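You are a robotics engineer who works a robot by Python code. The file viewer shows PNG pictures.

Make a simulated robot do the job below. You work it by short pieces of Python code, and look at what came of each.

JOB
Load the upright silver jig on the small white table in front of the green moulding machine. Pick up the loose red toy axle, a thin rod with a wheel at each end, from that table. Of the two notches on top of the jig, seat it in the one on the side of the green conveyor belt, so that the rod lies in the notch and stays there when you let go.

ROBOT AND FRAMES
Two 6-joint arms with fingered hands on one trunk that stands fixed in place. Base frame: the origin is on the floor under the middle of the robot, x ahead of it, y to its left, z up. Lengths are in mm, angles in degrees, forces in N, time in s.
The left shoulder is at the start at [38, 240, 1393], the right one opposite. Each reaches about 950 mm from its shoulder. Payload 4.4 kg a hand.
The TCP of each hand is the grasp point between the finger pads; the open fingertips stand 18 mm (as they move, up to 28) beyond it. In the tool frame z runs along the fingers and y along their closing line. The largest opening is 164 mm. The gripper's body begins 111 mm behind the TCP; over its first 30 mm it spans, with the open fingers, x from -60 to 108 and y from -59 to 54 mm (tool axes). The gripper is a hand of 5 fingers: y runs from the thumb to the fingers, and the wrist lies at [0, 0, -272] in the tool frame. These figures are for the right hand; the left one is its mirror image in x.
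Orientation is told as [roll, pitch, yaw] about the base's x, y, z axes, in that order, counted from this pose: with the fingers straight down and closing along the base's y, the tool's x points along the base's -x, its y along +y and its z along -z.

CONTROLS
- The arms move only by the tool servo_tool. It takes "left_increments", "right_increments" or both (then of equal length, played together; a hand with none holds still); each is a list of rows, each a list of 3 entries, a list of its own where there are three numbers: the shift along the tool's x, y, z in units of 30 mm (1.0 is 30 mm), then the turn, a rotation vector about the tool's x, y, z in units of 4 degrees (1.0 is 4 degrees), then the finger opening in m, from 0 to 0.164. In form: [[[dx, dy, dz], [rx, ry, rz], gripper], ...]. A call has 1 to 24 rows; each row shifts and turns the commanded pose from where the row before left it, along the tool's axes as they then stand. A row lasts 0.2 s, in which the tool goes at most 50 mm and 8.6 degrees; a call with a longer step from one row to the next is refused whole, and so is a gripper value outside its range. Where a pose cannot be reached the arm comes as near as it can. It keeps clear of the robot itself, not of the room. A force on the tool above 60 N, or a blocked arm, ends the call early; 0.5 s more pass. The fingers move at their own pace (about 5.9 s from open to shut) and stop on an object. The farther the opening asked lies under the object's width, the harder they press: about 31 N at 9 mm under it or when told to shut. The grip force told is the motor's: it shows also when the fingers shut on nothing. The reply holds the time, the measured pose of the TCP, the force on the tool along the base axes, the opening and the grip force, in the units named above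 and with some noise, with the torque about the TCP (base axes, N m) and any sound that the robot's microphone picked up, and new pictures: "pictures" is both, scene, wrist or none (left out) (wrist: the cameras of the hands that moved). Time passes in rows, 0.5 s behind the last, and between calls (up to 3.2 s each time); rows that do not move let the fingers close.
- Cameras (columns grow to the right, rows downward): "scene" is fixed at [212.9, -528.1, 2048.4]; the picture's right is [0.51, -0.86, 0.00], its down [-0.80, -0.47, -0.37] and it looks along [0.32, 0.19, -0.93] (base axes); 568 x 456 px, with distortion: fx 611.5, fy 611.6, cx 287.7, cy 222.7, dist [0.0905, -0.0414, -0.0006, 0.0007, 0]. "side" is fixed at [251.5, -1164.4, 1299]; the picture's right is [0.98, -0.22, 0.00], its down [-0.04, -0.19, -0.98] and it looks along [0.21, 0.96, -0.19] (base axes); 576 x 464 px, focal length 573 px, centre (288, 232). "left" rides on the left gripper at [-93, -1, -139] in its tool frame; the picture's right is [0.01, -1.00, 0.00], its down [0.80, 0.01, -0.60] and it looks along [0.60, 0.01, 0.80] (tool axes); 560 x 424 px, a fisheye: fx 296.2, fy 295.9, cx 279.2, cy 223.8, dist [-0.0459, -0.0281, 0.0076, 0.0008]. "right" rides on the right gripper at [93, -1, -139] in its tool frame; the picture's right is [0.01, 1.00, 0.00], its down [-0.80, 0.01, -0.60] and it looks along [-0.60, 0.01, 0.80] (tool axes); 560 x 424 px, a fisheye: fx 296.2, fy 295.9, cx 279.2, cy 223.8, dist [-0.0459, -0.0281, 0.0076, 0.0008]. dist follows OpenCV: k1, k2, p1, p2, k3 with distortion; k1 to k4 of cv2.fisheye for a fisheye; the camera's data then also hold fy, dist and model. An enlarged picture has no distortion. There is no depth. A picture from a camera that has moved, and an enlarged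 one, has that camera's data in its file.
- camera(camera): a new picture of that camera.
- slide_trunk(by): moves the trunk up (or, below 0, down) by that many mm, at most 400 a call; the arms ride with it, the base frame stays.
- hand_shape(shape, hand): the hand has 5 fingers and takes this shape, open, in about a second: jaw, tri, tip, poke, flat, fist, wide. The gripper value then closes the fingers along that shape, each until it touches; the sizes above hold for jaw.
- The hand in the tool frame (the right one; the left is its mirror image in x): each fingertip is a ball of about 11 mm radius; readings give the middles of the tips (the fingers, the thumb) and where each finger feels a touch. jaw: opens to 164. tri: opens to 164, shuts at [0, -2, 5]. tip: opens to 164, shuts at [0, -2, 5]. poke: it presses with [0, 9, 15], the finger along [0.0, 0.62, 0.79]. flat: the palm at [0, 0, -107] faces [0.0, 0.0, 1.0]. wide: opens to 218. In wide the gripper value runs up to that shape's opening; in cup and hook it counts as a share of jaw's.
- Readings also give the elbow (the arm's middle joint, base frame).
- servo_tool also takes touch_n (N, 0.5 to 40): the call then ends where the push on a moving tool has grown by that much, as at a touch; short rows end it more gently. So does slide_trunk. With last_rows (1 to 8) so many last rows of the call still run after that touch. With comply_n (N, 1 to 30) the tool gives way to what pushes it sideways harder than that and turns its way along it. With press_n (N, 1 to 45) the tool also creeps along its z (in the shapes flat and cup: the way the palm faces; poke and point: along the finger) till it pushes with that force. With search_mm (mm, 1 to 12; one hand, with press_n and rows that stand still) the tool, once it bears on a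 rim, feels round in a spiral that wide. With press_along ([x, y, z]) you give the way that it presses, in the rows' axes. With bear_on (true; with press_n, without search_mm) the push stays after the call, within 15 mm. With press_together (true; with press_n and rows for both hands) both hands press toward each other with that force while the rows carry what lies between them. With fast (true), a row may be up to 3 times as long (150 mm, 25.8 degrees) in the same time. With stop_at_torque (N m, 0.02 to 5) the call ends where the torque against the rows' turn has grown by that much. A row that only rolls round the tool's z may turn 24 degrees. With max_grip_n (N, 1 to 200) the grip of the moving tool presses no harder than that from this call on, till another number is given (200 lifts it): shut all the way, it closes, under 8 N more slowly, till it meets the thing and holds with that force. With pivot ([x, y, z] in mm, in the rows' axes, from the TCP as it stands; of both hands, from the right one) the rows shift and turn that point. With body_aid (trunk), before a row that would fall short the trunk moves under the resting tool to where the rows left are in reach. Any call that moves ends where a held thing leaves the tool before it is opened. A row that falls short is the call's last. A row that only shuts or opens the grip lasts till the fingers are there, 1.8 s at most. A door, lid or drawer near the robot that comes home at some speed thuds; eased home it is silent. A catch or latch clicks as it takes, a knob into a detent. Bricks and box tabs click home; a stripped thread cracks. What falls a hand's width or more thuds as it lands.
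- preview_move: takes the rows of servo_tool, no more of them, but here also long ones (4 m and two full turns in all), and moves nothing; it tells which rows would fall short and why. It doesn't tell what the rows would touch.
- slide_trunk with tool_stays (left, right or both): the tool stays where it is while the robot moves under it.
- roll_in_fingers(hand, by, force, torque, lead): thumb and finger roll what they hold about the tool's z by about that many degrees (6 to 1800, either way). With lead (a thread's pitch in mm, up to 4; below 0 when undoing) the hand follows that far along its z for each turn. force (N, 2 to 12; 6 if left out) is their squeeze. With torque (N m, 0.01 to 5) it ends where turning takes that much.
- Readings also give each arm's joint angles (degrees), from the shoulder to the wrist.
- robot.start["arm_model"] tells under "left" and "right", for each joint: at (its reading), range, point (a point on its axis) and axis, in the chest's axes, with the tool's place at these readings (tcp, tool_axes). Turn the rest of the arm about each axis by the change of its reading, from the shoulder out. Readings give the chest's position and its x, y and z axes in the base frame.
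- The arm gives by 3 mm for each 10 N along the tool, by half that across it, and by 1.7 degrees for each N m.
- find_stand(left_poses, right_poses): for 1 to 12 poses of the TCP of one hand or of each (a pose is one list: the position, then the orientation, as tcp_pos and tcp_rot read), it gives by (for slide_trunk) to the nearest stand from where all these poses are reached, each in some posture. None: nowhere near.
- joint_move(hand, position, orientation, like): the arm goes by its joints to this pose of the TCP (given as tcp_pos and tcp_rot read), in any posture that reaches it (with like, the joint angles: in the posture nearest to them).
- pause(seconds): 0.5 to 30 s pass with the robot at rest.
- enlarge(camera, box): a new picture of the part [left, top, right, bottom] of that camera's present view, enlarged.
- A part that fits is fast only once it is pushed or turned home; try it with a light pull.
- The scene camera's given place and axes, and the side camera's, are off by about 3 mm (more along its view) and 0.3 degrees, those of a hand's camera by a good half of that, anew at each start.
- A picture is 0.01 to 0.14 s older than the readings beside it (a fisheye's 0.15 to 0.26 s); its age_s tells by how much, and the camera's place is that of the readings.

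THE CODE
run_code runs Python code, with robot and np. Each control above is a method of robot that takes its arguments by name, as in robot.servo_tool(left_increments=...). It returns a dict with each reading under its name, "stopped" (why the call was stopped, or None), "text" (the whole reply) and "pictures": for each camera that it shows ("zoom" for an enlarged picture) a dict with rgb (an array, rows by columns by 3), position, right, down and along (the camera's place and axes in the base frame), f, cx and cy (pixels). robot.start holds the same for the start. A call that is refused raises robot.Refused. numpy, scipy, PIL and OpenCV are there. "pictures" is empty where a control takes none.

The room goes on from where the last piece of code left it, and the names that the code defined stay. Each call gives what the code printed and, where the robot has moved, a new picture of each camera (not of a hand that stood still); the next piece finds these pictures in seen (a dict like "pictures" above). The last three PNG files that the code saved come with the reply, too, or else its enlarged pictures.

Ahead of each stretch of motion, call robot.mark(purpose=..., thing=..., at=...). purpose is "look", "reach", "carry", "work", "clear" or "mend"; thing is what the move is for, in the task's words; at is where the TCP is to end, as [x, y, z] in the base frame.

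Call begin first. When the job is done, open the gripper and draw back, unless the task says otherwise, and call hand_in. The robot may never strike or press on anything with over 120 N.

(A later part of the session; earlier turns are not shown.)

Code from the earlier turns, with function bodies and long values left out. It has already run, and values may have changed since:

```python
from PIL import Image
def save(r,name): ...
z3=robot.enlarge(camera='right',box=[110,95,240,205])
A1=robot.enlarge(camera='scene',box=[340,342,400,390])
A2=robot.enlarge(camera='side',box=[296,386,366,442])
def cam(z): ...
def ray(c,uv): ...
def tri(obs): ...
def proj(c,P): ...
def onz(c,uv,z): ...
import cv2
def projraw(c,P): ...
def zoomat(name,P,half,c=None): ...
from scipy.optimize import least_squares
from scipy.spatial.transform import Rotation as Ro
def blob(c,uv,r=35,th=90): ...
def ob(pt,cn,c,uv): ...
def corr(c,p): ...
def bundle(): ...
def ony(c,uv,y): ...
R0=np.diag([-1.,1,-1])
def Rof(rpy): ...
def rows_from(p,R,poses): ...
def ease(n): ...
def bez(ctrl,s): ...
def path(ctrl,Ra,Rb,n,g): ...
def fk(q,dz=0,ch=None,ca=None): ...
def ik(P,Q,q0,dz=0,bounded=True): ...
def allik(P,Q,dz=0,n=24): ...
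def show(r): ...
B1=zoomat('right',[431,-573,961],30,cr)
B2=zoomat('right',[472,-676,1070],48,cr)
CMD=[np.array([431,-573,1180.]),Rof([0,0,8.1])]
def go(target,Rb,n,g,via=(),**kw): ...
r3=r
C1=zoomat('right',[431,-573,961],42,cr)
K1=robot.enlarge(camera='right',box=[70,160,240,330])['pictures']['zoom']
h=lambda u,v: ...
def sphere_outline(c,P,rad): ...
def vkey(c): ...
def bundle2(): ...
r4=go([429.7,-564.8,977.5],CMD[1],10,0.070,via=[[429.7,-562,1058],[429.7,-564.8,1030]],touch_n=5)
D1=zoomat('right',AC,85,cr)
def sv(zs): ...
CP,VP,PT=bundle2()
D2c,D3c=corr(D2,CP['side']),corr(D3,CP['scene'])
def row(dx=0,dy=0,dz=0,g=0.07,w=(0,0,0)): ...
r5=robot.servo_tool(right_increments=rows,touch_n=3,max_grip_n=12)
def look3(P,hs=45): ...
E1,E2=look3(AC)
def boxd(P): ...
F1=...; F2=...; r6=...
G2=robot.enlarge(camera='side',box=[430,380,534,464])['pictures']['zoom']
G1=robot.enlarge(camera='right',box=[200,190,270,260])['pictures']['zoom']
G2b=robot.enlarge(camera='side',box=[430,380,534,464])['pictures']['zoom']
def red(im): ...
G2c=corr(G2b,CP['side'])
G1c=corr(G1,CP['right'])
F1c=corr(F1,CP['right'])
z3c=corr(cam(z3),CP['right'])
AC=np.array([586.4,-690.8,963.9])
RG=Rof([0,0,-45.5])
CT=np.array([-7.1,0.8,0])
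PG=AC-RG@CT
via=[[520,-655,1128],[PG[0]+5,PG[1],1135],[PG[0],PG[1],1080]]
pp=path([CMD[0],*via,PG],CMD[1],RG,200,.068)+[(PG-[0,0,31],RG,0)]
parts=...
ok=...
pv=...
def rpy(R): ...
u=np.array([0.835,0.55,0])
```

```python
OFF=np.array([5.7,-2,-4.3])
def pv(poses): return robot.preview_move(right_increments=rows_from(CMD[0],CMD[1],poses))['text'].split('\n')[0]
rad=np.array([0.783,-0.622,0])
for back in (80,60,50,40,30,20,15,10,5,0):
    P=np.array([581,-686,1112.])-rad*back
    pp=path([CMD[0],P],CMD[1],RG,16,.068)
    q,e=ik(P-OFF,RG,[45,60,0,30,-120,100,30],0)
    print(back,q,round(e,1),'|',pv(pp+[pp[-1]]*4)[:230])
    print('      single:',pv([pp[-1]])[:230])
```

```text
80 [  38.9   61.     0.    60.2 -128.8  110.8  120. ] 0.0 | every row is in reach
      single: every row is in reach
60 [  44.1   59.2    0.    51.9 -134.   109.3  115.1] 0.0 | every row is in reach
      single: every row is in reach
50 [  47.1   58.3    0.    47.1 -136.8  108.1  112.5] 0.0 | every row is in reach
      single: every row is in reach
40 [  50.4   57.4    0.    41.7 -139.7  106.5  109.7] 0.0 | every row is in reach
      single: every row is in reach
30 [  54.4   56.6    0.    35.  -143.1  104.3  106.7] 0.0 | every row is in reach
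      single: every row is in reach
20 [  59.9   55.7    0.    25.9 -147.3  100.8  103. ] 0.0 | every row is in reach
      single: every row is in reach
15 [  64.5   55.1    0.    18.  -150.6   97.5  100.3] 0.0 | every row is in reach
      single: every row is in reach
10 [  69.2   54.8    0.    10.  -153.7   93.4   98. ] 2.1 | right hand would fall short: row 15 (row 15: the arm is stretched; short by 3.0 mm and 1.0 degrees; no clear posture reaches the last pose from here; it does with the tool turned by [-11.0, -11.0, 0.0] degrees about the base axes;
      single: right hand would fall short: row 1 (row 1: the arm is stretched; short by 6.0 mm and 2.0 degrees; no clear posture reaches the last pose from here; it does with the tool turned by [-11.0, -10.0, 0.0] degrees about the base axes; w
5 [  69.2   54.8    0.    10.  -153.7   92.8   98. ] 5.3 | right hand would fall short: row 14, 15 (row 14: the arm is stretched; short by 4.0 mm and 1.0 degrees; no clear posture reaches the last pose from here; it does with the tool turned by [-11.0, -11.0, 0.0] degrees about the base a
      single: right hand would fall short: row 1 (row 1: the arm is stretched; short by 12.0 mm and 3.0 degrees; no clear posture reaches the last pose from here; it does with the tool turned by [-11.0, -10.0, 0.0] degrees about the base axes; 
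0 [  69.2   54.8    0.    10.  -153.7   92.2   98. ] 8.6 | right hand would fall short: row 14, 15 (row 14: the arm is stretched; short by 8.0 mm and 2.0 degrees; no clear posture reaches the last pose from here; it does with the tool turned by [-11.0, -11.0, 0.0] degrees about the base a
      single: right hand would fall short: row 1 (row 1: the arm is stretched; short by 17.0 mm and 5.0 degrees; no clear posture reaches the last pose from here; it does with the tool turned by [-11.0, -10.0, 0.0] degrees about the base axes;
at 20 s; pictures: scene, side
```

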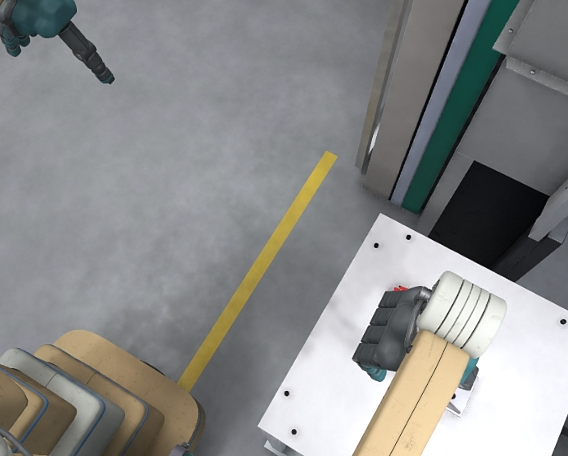

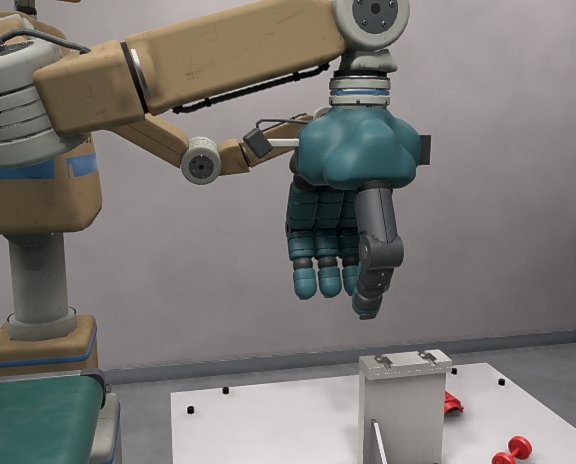

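```python
def Rgrasp(axyaw,tilt,roll=0):
    # axle axis along local y; tilt about it, roll about local x; hand turned 11.1 deg from it
    return Ro.from_euler('z',axyaw,degrees=True).as_matrix()@Ro.from_euler('x',roll,degrees=True).as_matrix()@Ro.from_euler('y',-tilt,degrees=True).as_matrix()@Rof([0,0,11.1])
RG=Rgrasp(-56.6,4.7,0.7)
TIPS=np.array([[42.8,35,7],[14,35,6.8],[-13.6,35,6.8],[-42.7,35,6.8],[0.1,-35.5,3.6]])
CT=np.array([-7.1,0.8,10.7])
PG=AC-RG@CT;print(PG,rpy(RG));print((RG@TIPS.T).T+PG-AC)
for dz in (-100,-125):
    print(dz,ik(PG-OFF,RG,[60,55,0,25,-148,95,100],dz))
    for tilt in (5,10,15,20):
        for P in ([456,-673,1081],[456,-673,1110],[540,-680,1110]):
            q,e=ik(np.array(P)-OFF,Rgrasp(0 if P[0]<500 else -40,tilt,2.4),[40,70,0,55,-120,108,80],dz);print('  ',tilt,P,q,round(e,1))
PH=PG.copy();PH[2]=1122
print(ik(PH-OFF,RG,[60,55,0,25,-148,95,100],0))
print(pv(path([CMD[0],PH],CMD[1],RG,16,.066)))
pp=path([CMD[0],PH],CMD[1],RG,100,.066)+path([PH,PG],RG,RG,100,.066)
for k,(ps,rad_) in parts.items():
    print(k,min((round(float(boxd(p+R@np.array(q))-rad_),1),np.round(p).tolist()) for p,R,_ in pp for q in ps))
```

```text
[ 580.3 -685.7  974. ] [ -0.2  -4.7 -45.5]
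[[-10.6  59.7  -0.6]
 [  9.5  39.2   2. ]
 [ 28.7  19.6   4.3]
 [ 49.1  -1.1   6.7]
 [-31.3 -19.9   6.6]]
-100 (array([  55.9,   54.1,    0. ,   27.3, -147. ,   93.4,  104. ]), np.float64(2.865042495938614e-13))
   5 [456, -673, 1081] [  27.    79.     0.    68.7 -104.4  106.2   66.2] 0.0
   5 [456, -673, 1110] [  30.7   79.8    0.    67.5 -104.9  109.6   65.8] 0.0
   5 [540, -680, 1110] [  52.6   65.     0.    48.5 -134.   111.6   94.7] 0.0
   10 [456, -673, 1081] [ 18.6  84.7   0.   73.4 -95.   96.3  68.4] 0.0
   10 [456, -673, 1110] [ 22.   85.8   0.   72.3 -94.9  99.6  68.3] 0.0
   10 [540, -680, 1110] [  45.4   67.8    0.    58.8 -128.   108.4  100.5] 0.0
   15 [456, -673, 1081] [  8.   92.    0.   77.5 -84.6  83.5  69. ] 0.0
   15 [456, -673, 1110] [ 10.7  93.7   0.   76.5 -83.5  86.4  69. ] 0.0
   15 [540, -680, 1110] [  38.9   70.7    0.    67.3 -123.7  103.8  105.7] 0.0
   20 [456, -673, 1081] [ -9.6 104.7   0.   80.7 -66.8  64.2  65.4] 0.0
   20 [456, -673, 1110] [-12.7 110.7   0.   78.9 -59.1  63.4  62.7] 1.3
   20 [540, -680, 1110] [  32.7   73.8    0.    74.7 -120.5   98.2  110.5] 0.0
-125 (array([  57.2,   55.1,    0. ,   28.8, -147.2,   96.2,  104.3]), np.float64(4.1498075468891e-13))
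   5 [456, -673, 1081] [  30.1   79.7    0.    67.7 -104.8  109.1   65.9] 0.0
   5 [456, -673, 1110] [  34.4   80.1    0.    66.2 -106.1  112.7   65.3] 0.0
   5 [540, -680, 1110] [  56.3   65.3    0.    46.7 -136.1  113.6   93.4] 0.0
   10 [456, -673, 1081] [ 21.5  85.7   0.   72.5 -94.9  99.1  68.3] 0.0
   10 [456, -673, 1110] [ 25.6  86.2   0.   71.  -95.7 102.9  68. ] 0.0
   10 [540, -680, 1110] [  48.9   68.1    0.    57.3 -129.5  110.8   99.5] 0.0
   15 [456, -673, 1081] [ 10.3  93.5   0.   76.6 -83.6  85.9  69. ] 0.0
   15 [456, -673, 1110] [ 14.   94.3   0.   75.3 -83.7  89.7  68.9] 0.0
   15 [540, -680, 1110] [  42.2   71.1    0.    66.1 -124.6  106.4  104.8] 0.0
   20 [456, -673, 1081] [-13.4 110.7   0.   79.2 -59.   62.7  62.6] 1.0
   20 [456, -673, 1110] [ -8.8 110.7   0.   77.5 -60.1  67.8  63.1] 2.5
   20 [540, -680, 1110] [  35.9   74.4    0.    73.6 -120.8  100.9  109.7] 0.0
(array([  58.9,   56. ,    0. ,   29.2, -147.7,   98.4,  104.2]), np.float64(4.752261281085005e-13))
every row is in reach
knuckle (18.1, [580.0, -686.0, 974.0])
mid (28.6, [580.0, -686.0, 974.0])
tip (28.5, [580.0, -686.0, 974.0])
fingers (45.3, [529.0, -659.0, 1123.0])
palm (3.5, [580.0, -686.0, 974.0])
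cam (28.4, [580.0, -686.0, 974.0])
at 20 s; pictures: scene, side
```

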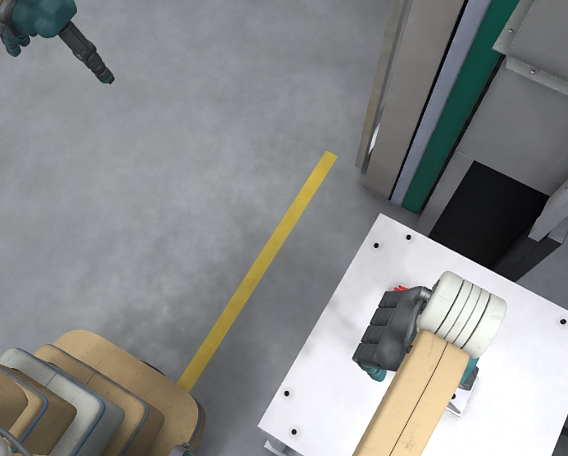

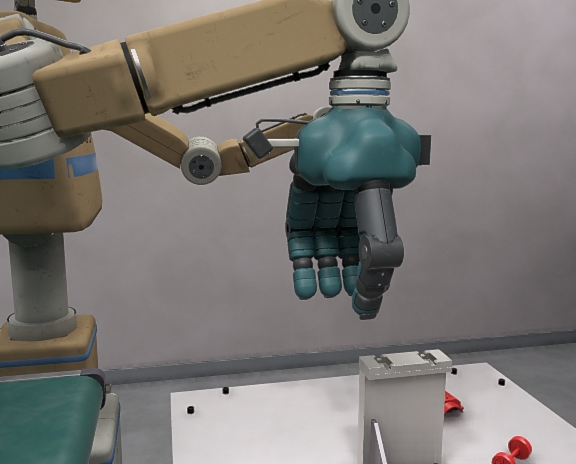

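```python
RG=Rgrasp(-56.6,4.2,0.7)
PH=np.array([580.3,-685.7,1115.])
robot.mark(purpose='mend',thing='red toy axle',at=PH.tolist())
r7=go(PH,RG,14,.064)
H1=zoomat('right',AC,45)
sv((H1,))
```

```text
stopped None
time_s 23.2
right_tcp_pos [580.7, -688.2, 1114.3]
right_tcp_rot [-0.4, -4.0, -45.6]
right_contact_force [0.6, 0.0, 0.4]
right_wrist_torque [0.0, 0.02, 0.02]
right_finger_gap 63.6
right_grip_force 0.0
right_fingertips [[42.7, 42.4, 6.3], [14.1, 42.6, 6.5], [-13.6, 42.7, 6.8], [-43.4, 42.5, 6.8], [0.0, -46.2, 2.9]]
right_joint angles [58.7, 56.0, 0.0, 28.7, -147.5, 98.0, 103.9]
chest position [12.9, -3.4, 1384.9]
* right joints allow a turn about the tool's z of [70.0, -270.0]
at 23 s; pictures: scene, right, side, t0.png
```

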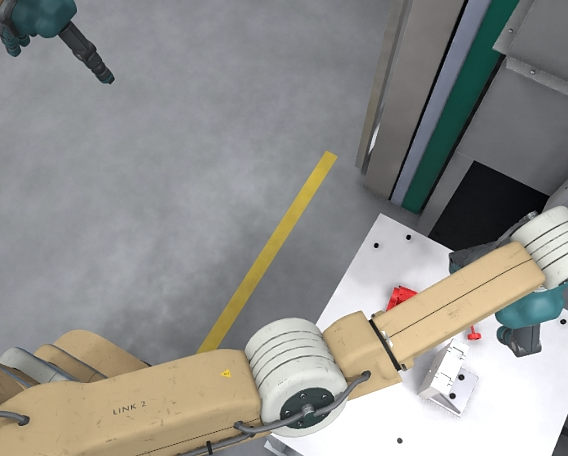

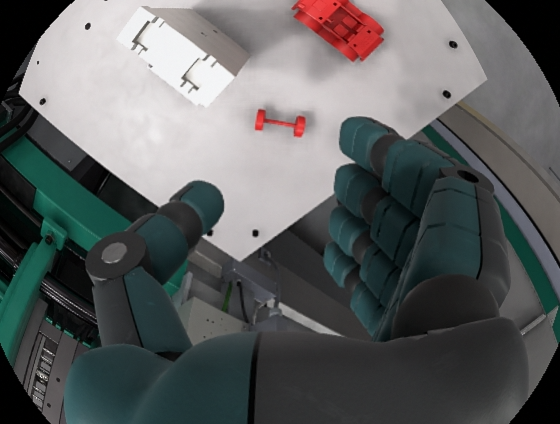

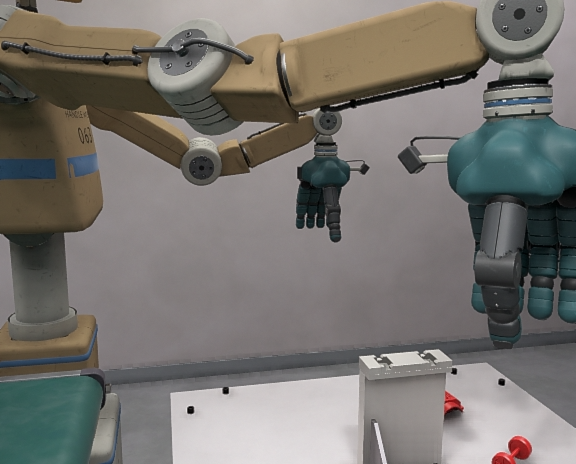

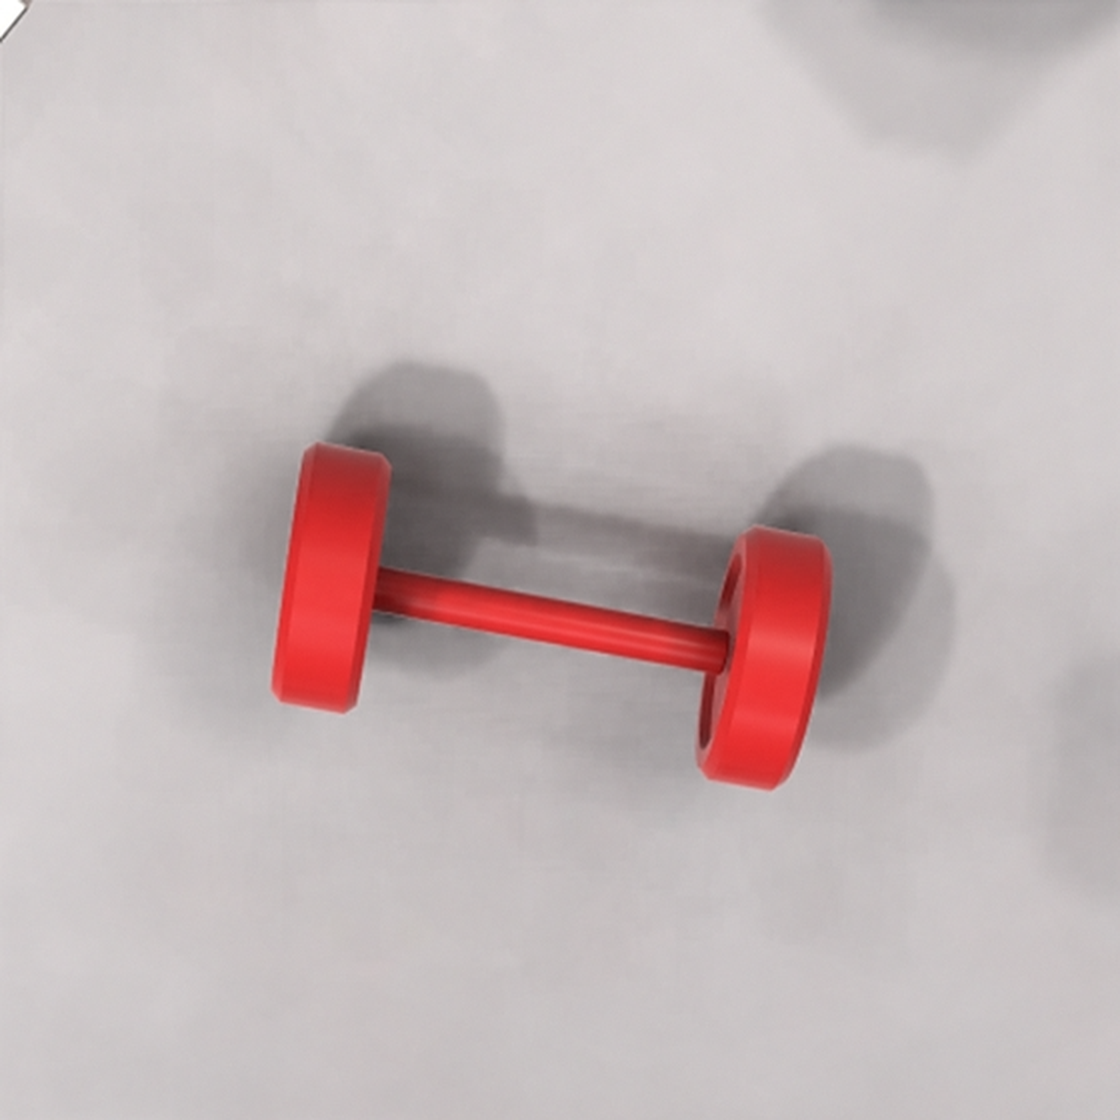

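```python
from scipy.spatial import ConvexHull
from scipy import ndimage as ndi
DIM=dict(R=11.5,out=24.5,inn=16.3,ch=1.0,rod=1.95)
TT=np.linspace(0,2*np.pi,48,endpoint=False)
def axdir(yaw,tilt):
    y,t=np.radians([yaw,tilt]);return np.array([-np.sin(y)*np.cos(t),np.cos(y)*np.cos(t),np.sin(t)])
def axpolys(c,x,D=None):
    D=D or DIM
    a=axdir(x[3],x[4]);e1=np.cross(a,[0,0,1.]);e1/=np.linalg.norm(e1);e2=np.cross(a,e1)
    circ=np.outer(np.cos(TT),e1)+np.outer(np.sin(TT),e2)
    out=[]
    sets=[[(sg*D['out'],D['R']-D['ch']),(sg*(D['out']-D['ch']),D['R']),(sg*(D['inn']+D['ch']),D['R']),(sg*D['inn'],D['R']-D['ch'])] for sg in (1,-1)]+[[(20,D['rod']),(-20,D['rod'])]]
    for st in sets:
        uv=proj(c,np.vstack([x[:3]+a*l+circ*r for l,r in st]));out.append((ConvexHull(uv),uv))
    return out
def edgepts(c,x0,band=1.5):
    im=c['rgb'].astype(float)
    sc=ndi.gaussian_filter((im[...,0]-im[...,1]),1.0)
    m=red(ndi.gaussian_filter(im,(1,1,0)))
    mx=ndi.maximum_filter(sc,9);m=ndi.binary_dilation(m,iterations=3)&(sc>0.5*mx)|ndi.binary_erosion(m,iterations=3)
    cs,_=cv2.findContours(ndi.binary_fill_holes(m).astype(np.uint8),cv2.RETR_EXTERNAL,cv2.CHAIN_APPROX_NONE)
    P=np.vstack([k[:,0] for k in cs if len(k)>30]).astype(float)+0.5
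    return P[::2]
def sdist(c,x,P,D=None):
    mm=((x[:3]-c['position'])@c['along'])/c['f']
    return (np.min([(P@H.equations[:,:2].T+H.equations[:,2]).max(1) for H,_ in axpolys(c,x,D)],0)+0.5)*mm
def fitax(cs,x0,prior=None,scales=(2,0.6,0.2,0.1)):
    x=np.array(x0,float);Ps=[edgepts(c,x) for c in cs]
    Ps=[P[sdist(c,x,P)<8] for c,P in zip(cs,Ps)]
    for sc in scales:
        def f(x):
            d=np.concatenate([sdist(c,x,P) for c,P in zip(cs,Ps)])
            r=np.sign(d)*np.sqrt(np.log1p((d/sc)**2))
            return r if prior is None else np.r_[r,prior(x)]
        x=least_squares(f,x,diff_step=None,x_scale=1.0,max_nfev=30).x
    ds=[sdist(c,x,P) for c,P in zip(cs,Ps)]
    return x,[(round(float(np.median(np.abs(d))),3),round(float(np.mean(np.abs(d)<.25)),2)) for d in ds]
def overlay(c,x,k=2):
    im=cv2.resize(c['rgb'],None,fx=k,fy=k,interpolation=cv2.INTER_CUBIC)
    for H,uv in axpolys(c,x): cv2.polylines(im,[np.int32(np.round((uv[H.vertices]*k-.5)*16))],True,(255,255,0),1,cv2.LINE_AA,4)
    return im
np.set_printoptions(precision=2,suppress=True)
cs=[corr(cam(A1),CP['scene']),corr(cam(A2),CP['side'])]+[corr(c,CP['right']+VP[vkey(c)]) for c in (B1,C1,D1)]
x,q=fitax(cs,[430.2,-570.6,963.9,8.2,0]);print(x,q)
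Ps=[edgepts(c,x) for c in cs];Ps=[P[np.abs(sdist(c,x,P))<.6] for c,P in zip(cs,Ps)]
ks=list(DIM)
res=least_squares(lambda v:np.concatenate([sdist(c,v[:5],P,dict(zip(ks,v[5:]))) for c,P in zip(cs,Ps)]),np.r_[x,[DIM[k] for k in ks]],loss='cauchy',f_scale=.1)
print(res.x,np.median(np.abs(res.fun)));DIM=dict(zip(ks,res.x[5:]))
for c in cs[2:]: print('single',fitax([c],res.x[:5]))
H1c=corr(H1,CP['right']);G2c=corr(G2b,CP['side'])
x1,q=fitax([H1c],[*AC,-56.6,0]);print('H1',x1,q)
x2,q=fitax([H1c,G2c],[*AC,-56.6,0]);print('H1+side',x2,q)
xe,q=fitax([corr(E1,CP['right'])],[430.2,-570.6,963.9,8.2,0]);print('first grip',xe,q,Rof(r5['right_tcp_rot']).T@(xe[:3]-r5['right_tcp_pos']))
Image.fromarray(overlay(H1c,x1)).save('t0.png')
H2=zoomat('right',[473,-673,1072],62);H3=zoomat('right',[672,-480,952],42)
Image.fromarray(H2['rgb']).resize((1120,1120),Image.LANCZOS).save('t1.png');Image.fromarray(H3['rgb']).save('t2.png')
for p in ('jn+','jn-','jf+','jf-'): print(p,proj(corr(H2,CP['right']),PT[p])*2)
for p in ('s3','s4','cf'): print(p,proj(corr(H3,CP['right']),PT[p]))
```

```text
[ 430.4  -570.55  963.92    8.18   -0.35] [(0.149, 0.73), (0.14, 0.72), (0.107, 0.84), (0.14, 0.79), (0.153, 0.72)]
[ 430.35 -570.61  963.99    8.33    0.1    11.35   24.31   16.56    0.8
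    1.89] 0.07625914044843639
single (array([ 429.82, -570.58,  966.05,    8.23,   -0.31]), [(0.047, 0.98)])
single (array([ 430.23, -570.82,  964.67,    8.26,   -0.08]), [(0.043, 0.94)])
single (array([ 430.65, -570.57,  963.5 ,    8.51,    0.41]), [(0.068, 0.93)])
H1 [ 585.76 -691.79  964.18  -55.56   -0.61] [(0.066, 0.98)]
H1+side [ 585.98 -691.79  963.99  -55.23    0.89] [(0.069, 0.87), (0.296, 0.42)]
first grip [ 431.55 -569.25  962.13    9.55   -0.71] [(0.075, 0.77)] [-0.78  1.07 11.08]
jn+ [403.25 244.09]
jn- [307.33 508.43]
jf+ [1080.04  929.3 ]
jf- [ 954.04 1084.32]
s3 [161.61 287.95]
s4 [ 82.21 477.41]
cf [269.33 380.91]
at 23 s; pictures: t0.png, t1.png, t2.png
```

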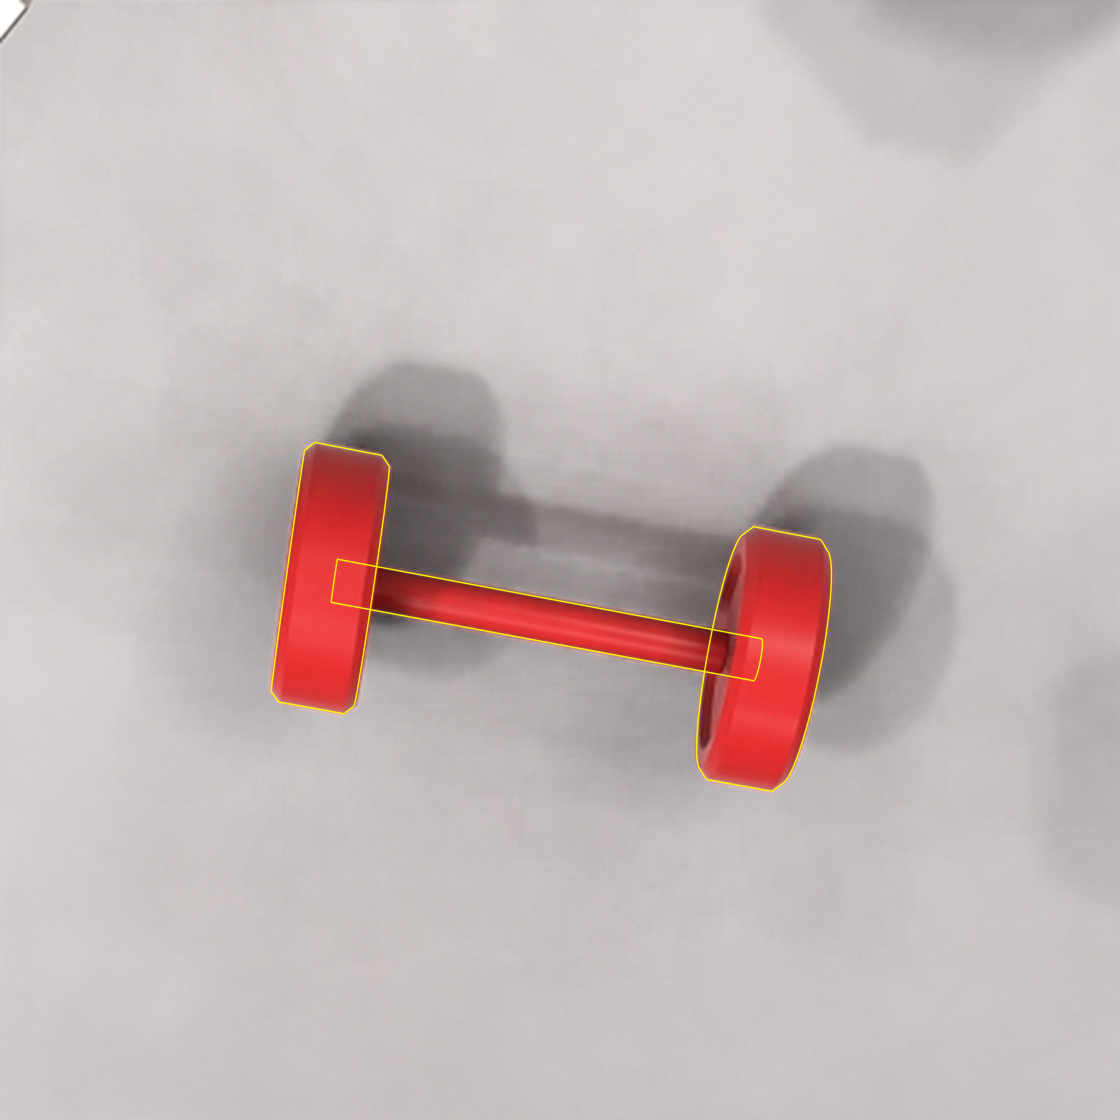

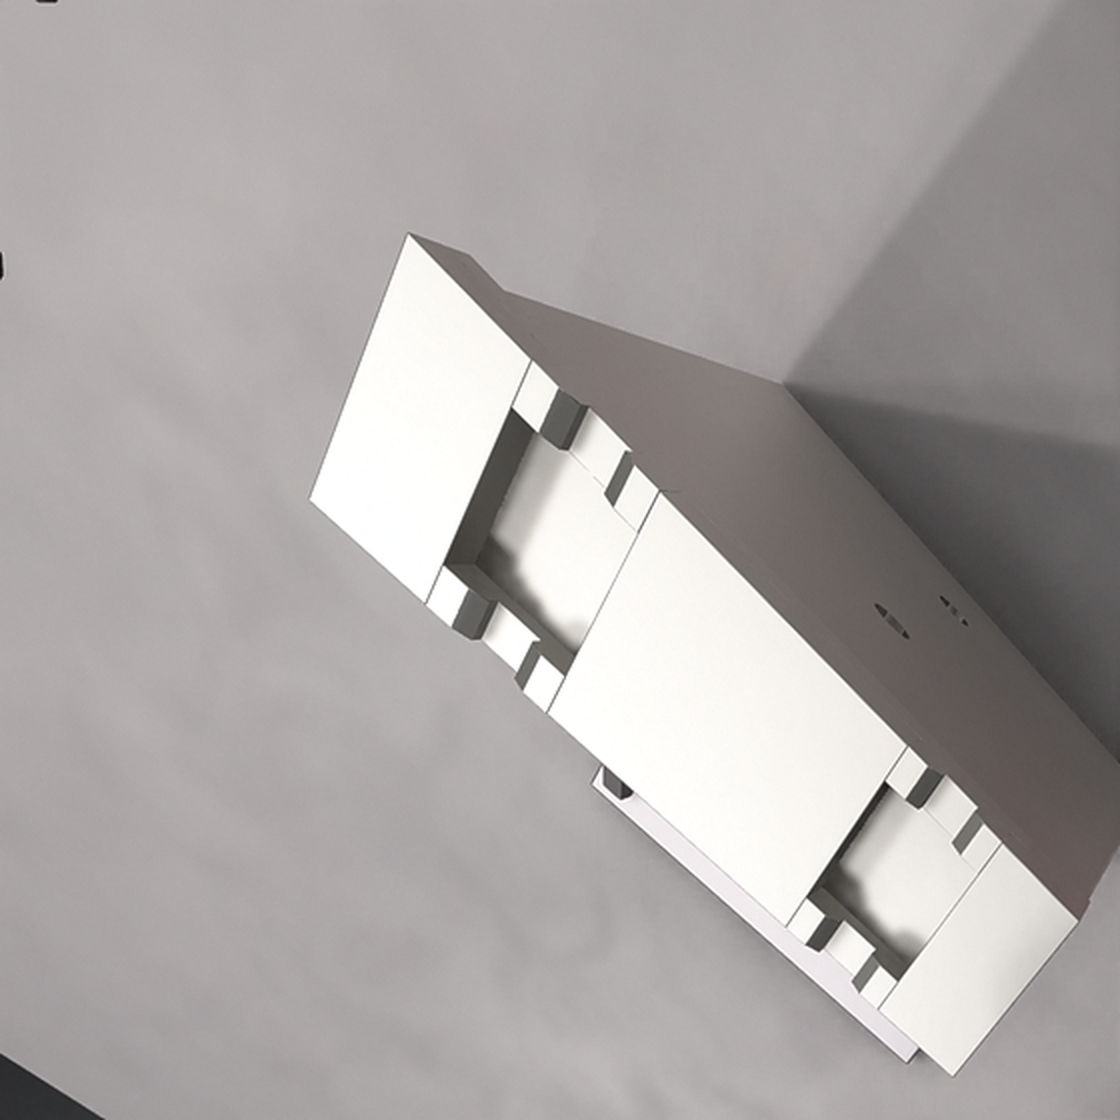

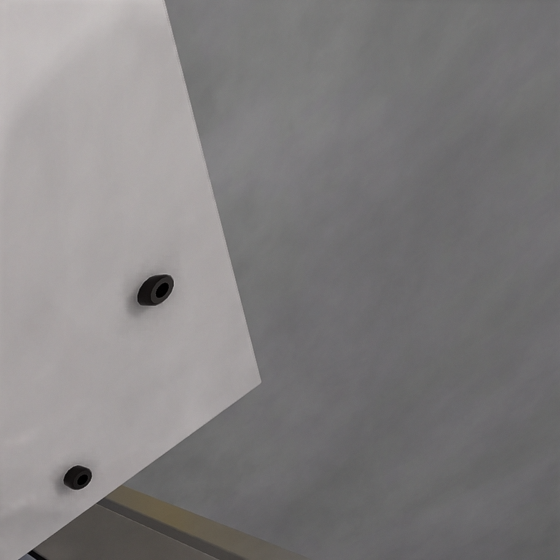

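```python
for p,uv in {'jn+':(408,233),'jn-':(309,499),'jf+':(1078,921),'jf-':(953,1076),'pa+':(531,360),'pa-':(426,603),'pb+':(660,491),'pb-':(548,713)}.items(): ob(p,'right',H2,h(*uv))
for p,uv in {'pa+':(388,192),'pa-':(241,170),'pb+':(391,258.5),'pb-':(249,239)}.items(): ob(p,'right',B2,uv)
for p,uv in {'jn+':(361,521),'jn-':(464,641),'pa+':(490,510),'pa-':(592,630),'pb+':(627,497),'pb-':(737,616)}.items(): ob(p,'side',F2,h(*uv))
for p,uv in {'pa+':(596,342),'pa-':(364,315),'pb-':(391,404)}.items(): ob(p,'right',K1,h(*uv))
ob('s3','right',H3,blob(H3,(155,290),30,80));ob('s4','right',H3,blob(H3,(78,477),25,80));ob('cf','right',H3,(262,382))
CP,VP,PT=bundle2()
robot.mark(purpose='mend',thing='red toy axle',at=[580.5,-688,1004])
r8=robot.slide_trunk(by=-110);show(r8)
def handzoom(): return robot.enlarge(camera='right',box=[215,125,345,255])['pictures']['zoom']
I1=handzoom();I2=robot.enlarge(camera='side',box=[346,280,576,464])['pictures']['zoom']
I1c=corr(I1,CP['right'])
x,q=fitax([I1c],[585.9,-691.8,964,-55.5,0]);print(x,q,Rof(r8['right_tcp_rot']).T@(x[:3]-r8['right_tcp_pos']))
sv((I1,I2));Image.fromarray(overlay(I1c,x)).save('t0.png')
```

```text
rms 0.11831948631374496
scene [0.94, 0.24, 3.58, 0.08, 0.12, -0.11]
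side [-2.67, 1.11, 4.91, 0.01, -0.03, -0.03]
right [0.44, 0.82, -1.13, 0.18, 0.18, -0.0]
(np.int64(71), np.int64(-111), np.int64(365)) [0.52, 0.33, 0.03, -0.05, 0.01, 0.1]
(np.int64(84), np.int64(-145), np.int64(279)) [-0.46, -0.31, 0.13, 0.02, -0.03, -0.01]
(np.int64(85), np.int64(-147), np.int64(302)) [-0.22, -0.58, -0.87, 0.07, -0.02, 0.02]
(np.int64(85), np.int64(-147), np.int64(330)) [0.21, 0.11, 1.19, -0.03, 0.0, -0.07]
(np.int64(127), np.int64(-154), np.int64(312)) [0.02, 0.59, -0.54, 0.06, 0.12, -0.05]
cf [ 703.07 -452.54  949.8 ] [1.1  0.93 1.58]
cn [ 249.3  -451.98  950.41] [0.8  0.83 1.65]
jf+ [ 516.22 -658.83 1070.49] [0.68 0.63 1.3 ]
jf- [ 516.17 -686.48 1070.59] [0.67 0.62 1.29]
jn+ [ 431.46 -658.94 1070.48] [0.63 0.6  1.29]
jn- [ 431.51 -686.4  1070.56] [0.62 0.59 1.28]
pa+ [ 443.97 -658.91 1070.52] [0.64 0.6  1.29]
pa- [ 443.88 -686.47 1070.53] [0.63 0.59 1.28]
pb+ [ 457.99 -658.89 1070.5 ] [0.64 0.61 1.29]
pb- [ 457.93 -686.54 1070.44] [0.63 0.6  1.28]
s1 [ 272.45 -509.99  953.82] [0.75 0.76 1.57]
s2 [ 319.5  -468.11  953.84] [0.77 0.79 1.58]
s3 [ 637.91 -477.15  953.57] [0.98 0.86 1.53]
s4 [ 683.72 -522.04  953.56] [1.01 0.84 1.54]
w+ [ 427.47 -549.58  962.16] [0.73 0.71 1.46]
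w- [ 433.34 -590.36  962.23] [0.71 0.67 1.44]
stopped None
time_s 25.1
right_tcp_pos [582.1, -687.0, 1006.1]
right_tcp_rot [-0.3, -4.2, -45.6]
right_contact_force [0.7, 0.3, 0.2]
right_wrist_torque [0.01, -0.02, 0.0]
right_finger_gap 63.6
right_grip_force 0.0
right_fingertips [[42.7, 42.4, 6.3], [14.1, 42.6, 6.5], [-13.6, 42.7, 6.8], [-43.4, 42.5, 6.8], [0.0, -46.2, 2.9]]
right_joint angles [57.9, 56.5, 0.0, 30.8, -146.3, 98.7, 104.7]
chest position [12.4, -3.2, 1276.0]
[ 585.01 -692.06  963.97  -55.35   -0.42] [(0.06, 0.99)] [-2.55 -1.24 42.44]
at 25 s; pictures: scene, right, left, side, t1.png, t0.png
```

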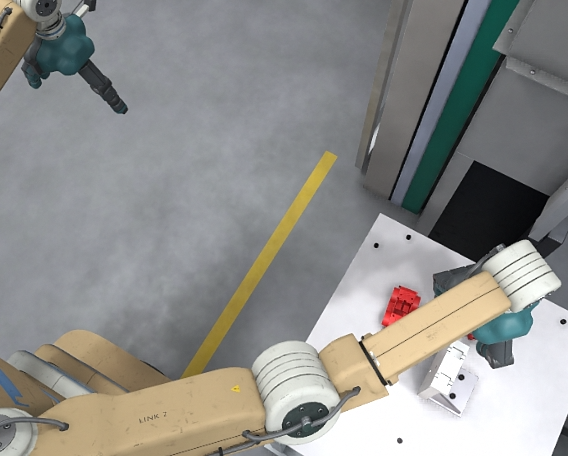

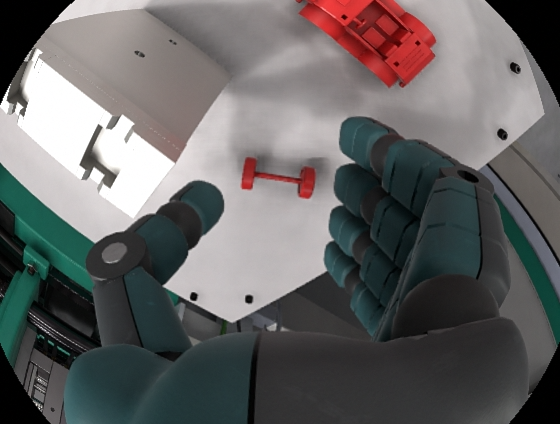

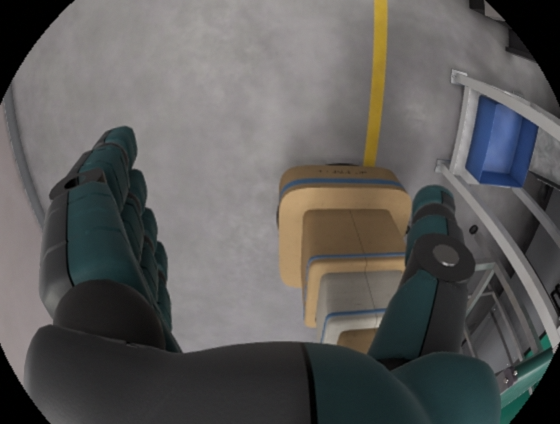

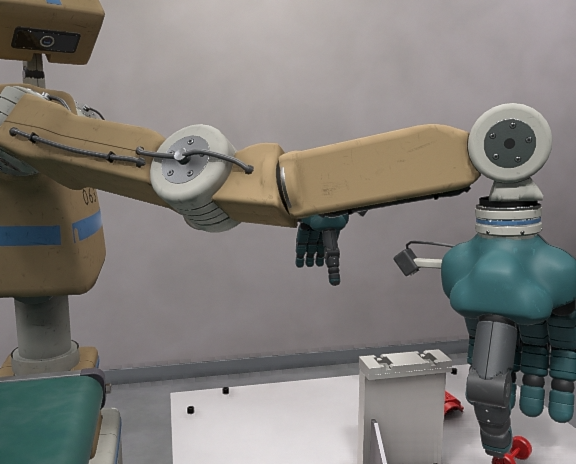

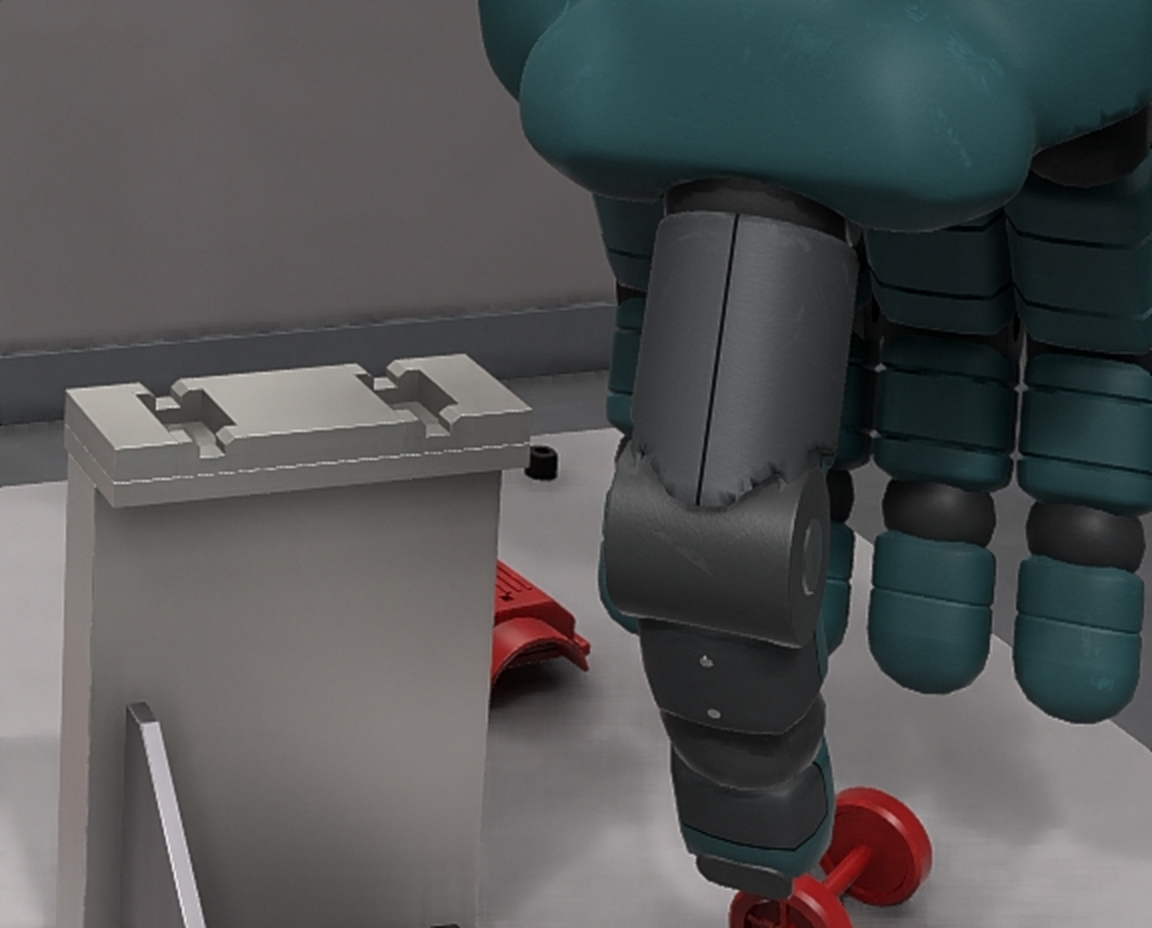

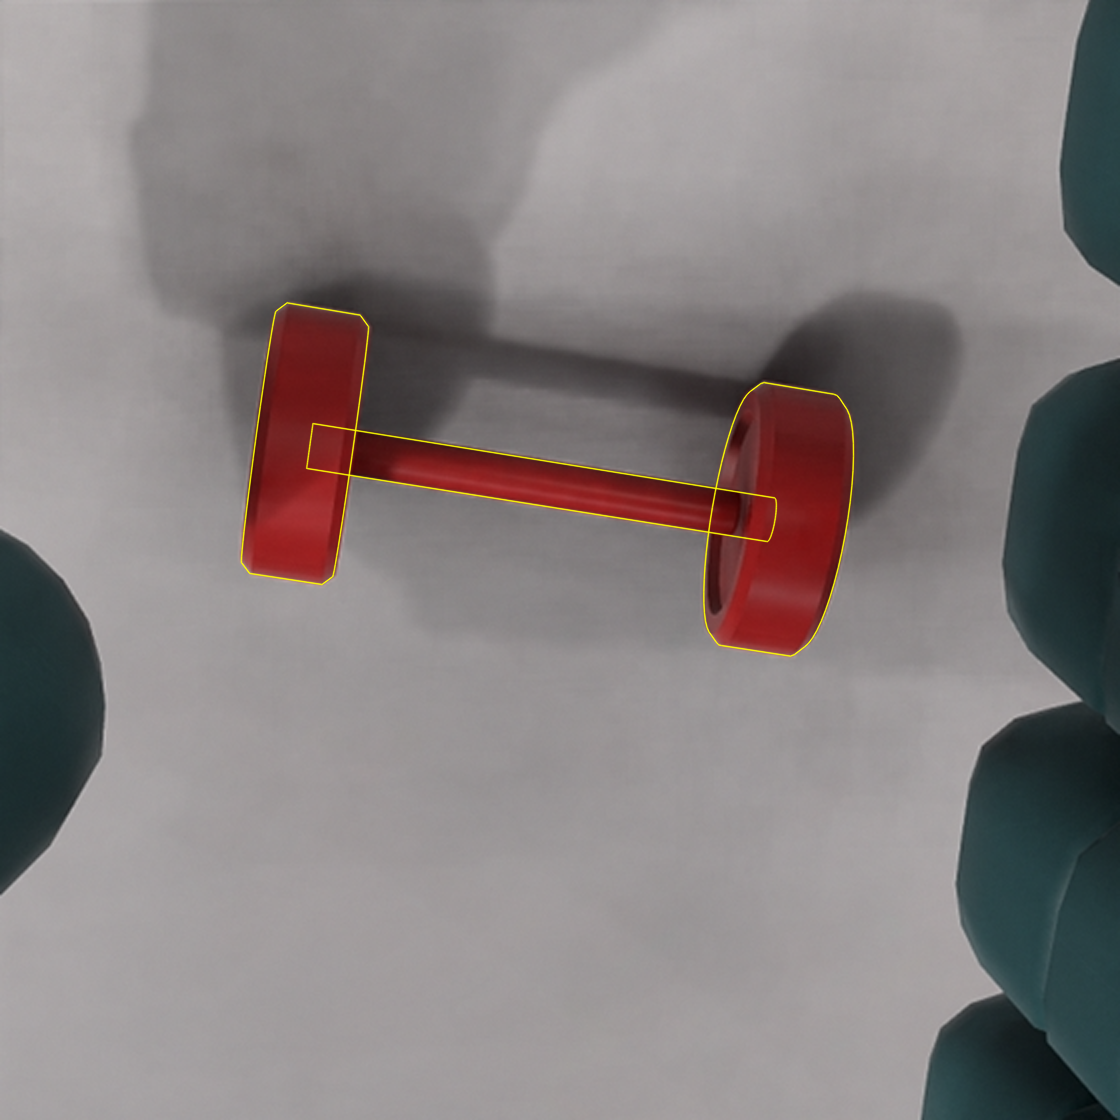

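```python
CMD[0]=np.array(r8['right_tcp_pos']);CMD[1]=Rof(r8['right_tcp_rot'])
AC=np.array([585.3,-692.3,963.2]);RG=Rgrasp(-55.4,4.0,0.7)
PG=AC-RG@np.array([-7.0,0.8,10.0]);print(PG,ik(PG-OFF,RG,[60,55,0,25,-148,95,100],-110))
pp=path([CMD[0],PG+[0,0,18],PG+[0,0,3]],CMD[1],RG,7,.056)+[(PG+[0,0,3-0.7*i],RG,.056) for i in range(1,8)]
t=pv(pp);print(t)
if 'fall short' not in t:
    robot.mark(purpose='mend',thing='red toy axle',at=PG.tolist())
    r9=robot.servo_tool(right_increments=rows_from(CMD[0],CMD[1],pp),touch_n=2);show(r9)
    def meas(r,x0):
        c=corr(handzoom(),CP['right']);x,q=fitax([c],x0);R=Rof(r['right_tcp_rot'])
        a=R.T@axdir(x[3],x[4]);ct=R.T@(x[:3]-r['right_tcp_pos'])
        print('axle',x,q,'tool',ct,'faces',ct+24.4*a,ct-24.4*a)
        Image.fromarray(overlay(c,x)).save('t0.png');return c,x,ct,a
    c9,x9,ct,at=meas(r9,[*AC,-55.4,0])
    I2=robot.enlarge(camera='side',box=[396,320,576,464])['pictures']['zoom'];Image.fromarray(I2['rgb']).resize((1152,928),Image.LANCZOS).save('t1.png')
```

```text
[ 579.25 -687.49  972.68] (array([  58.48,   54.45,    0.  ,   23.82, -147.98,   93.35,  101.24]), np.float64(5.424721555374381e-13))
every row is in reach
stopped stopped in row 11 (right hand): the force on the tool changed by as much as was asked; the commanded pose now lies on the row's line, as far along as the tool got
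time_s 27.9
right_tcp_pos [578.7, -686.0, 973.9]
right_tcp_rot [-0.1, -3.8, -44.4]
right_contact_force [-0.7, -0.1, 0.1]
right_wrist_torque [-0.02, 0.0, -0.01]
right_finger_gap 55.7
right_grip_force 0.1
right_fingertips [[43.1, 38.9, 6.7], [13.6, 38.7, 7.6], [-13.7, 38.2, 7.2], [-42.7, 38.3, 6.7], [-0.3, -42.6, 3.5]]
right_joint angles [54.7, 55.7, 0.0, 31.1, -144.5, 96.2, 103.8]
chest position [12.7, -3.4, 1275.9]
* right joints allow a turn about the tool's z of [70.0, -270.0]
* stopped in row 11 (right hand) the force on the tool changed by as much as was asked; the commanded pose now lies on the row's line, as far along as the tool got
axle [ 586.45 -692.09  962.72  -55.67   -0.51] [(0.051, 0.92)] tool [-9.03  1.09 11.8 ] faces [-13.78  25.02  12.29] [ -4.29 -22.84  11.31]
at 28 s; pictures: scene, right, side, t0.png, t1.png
```

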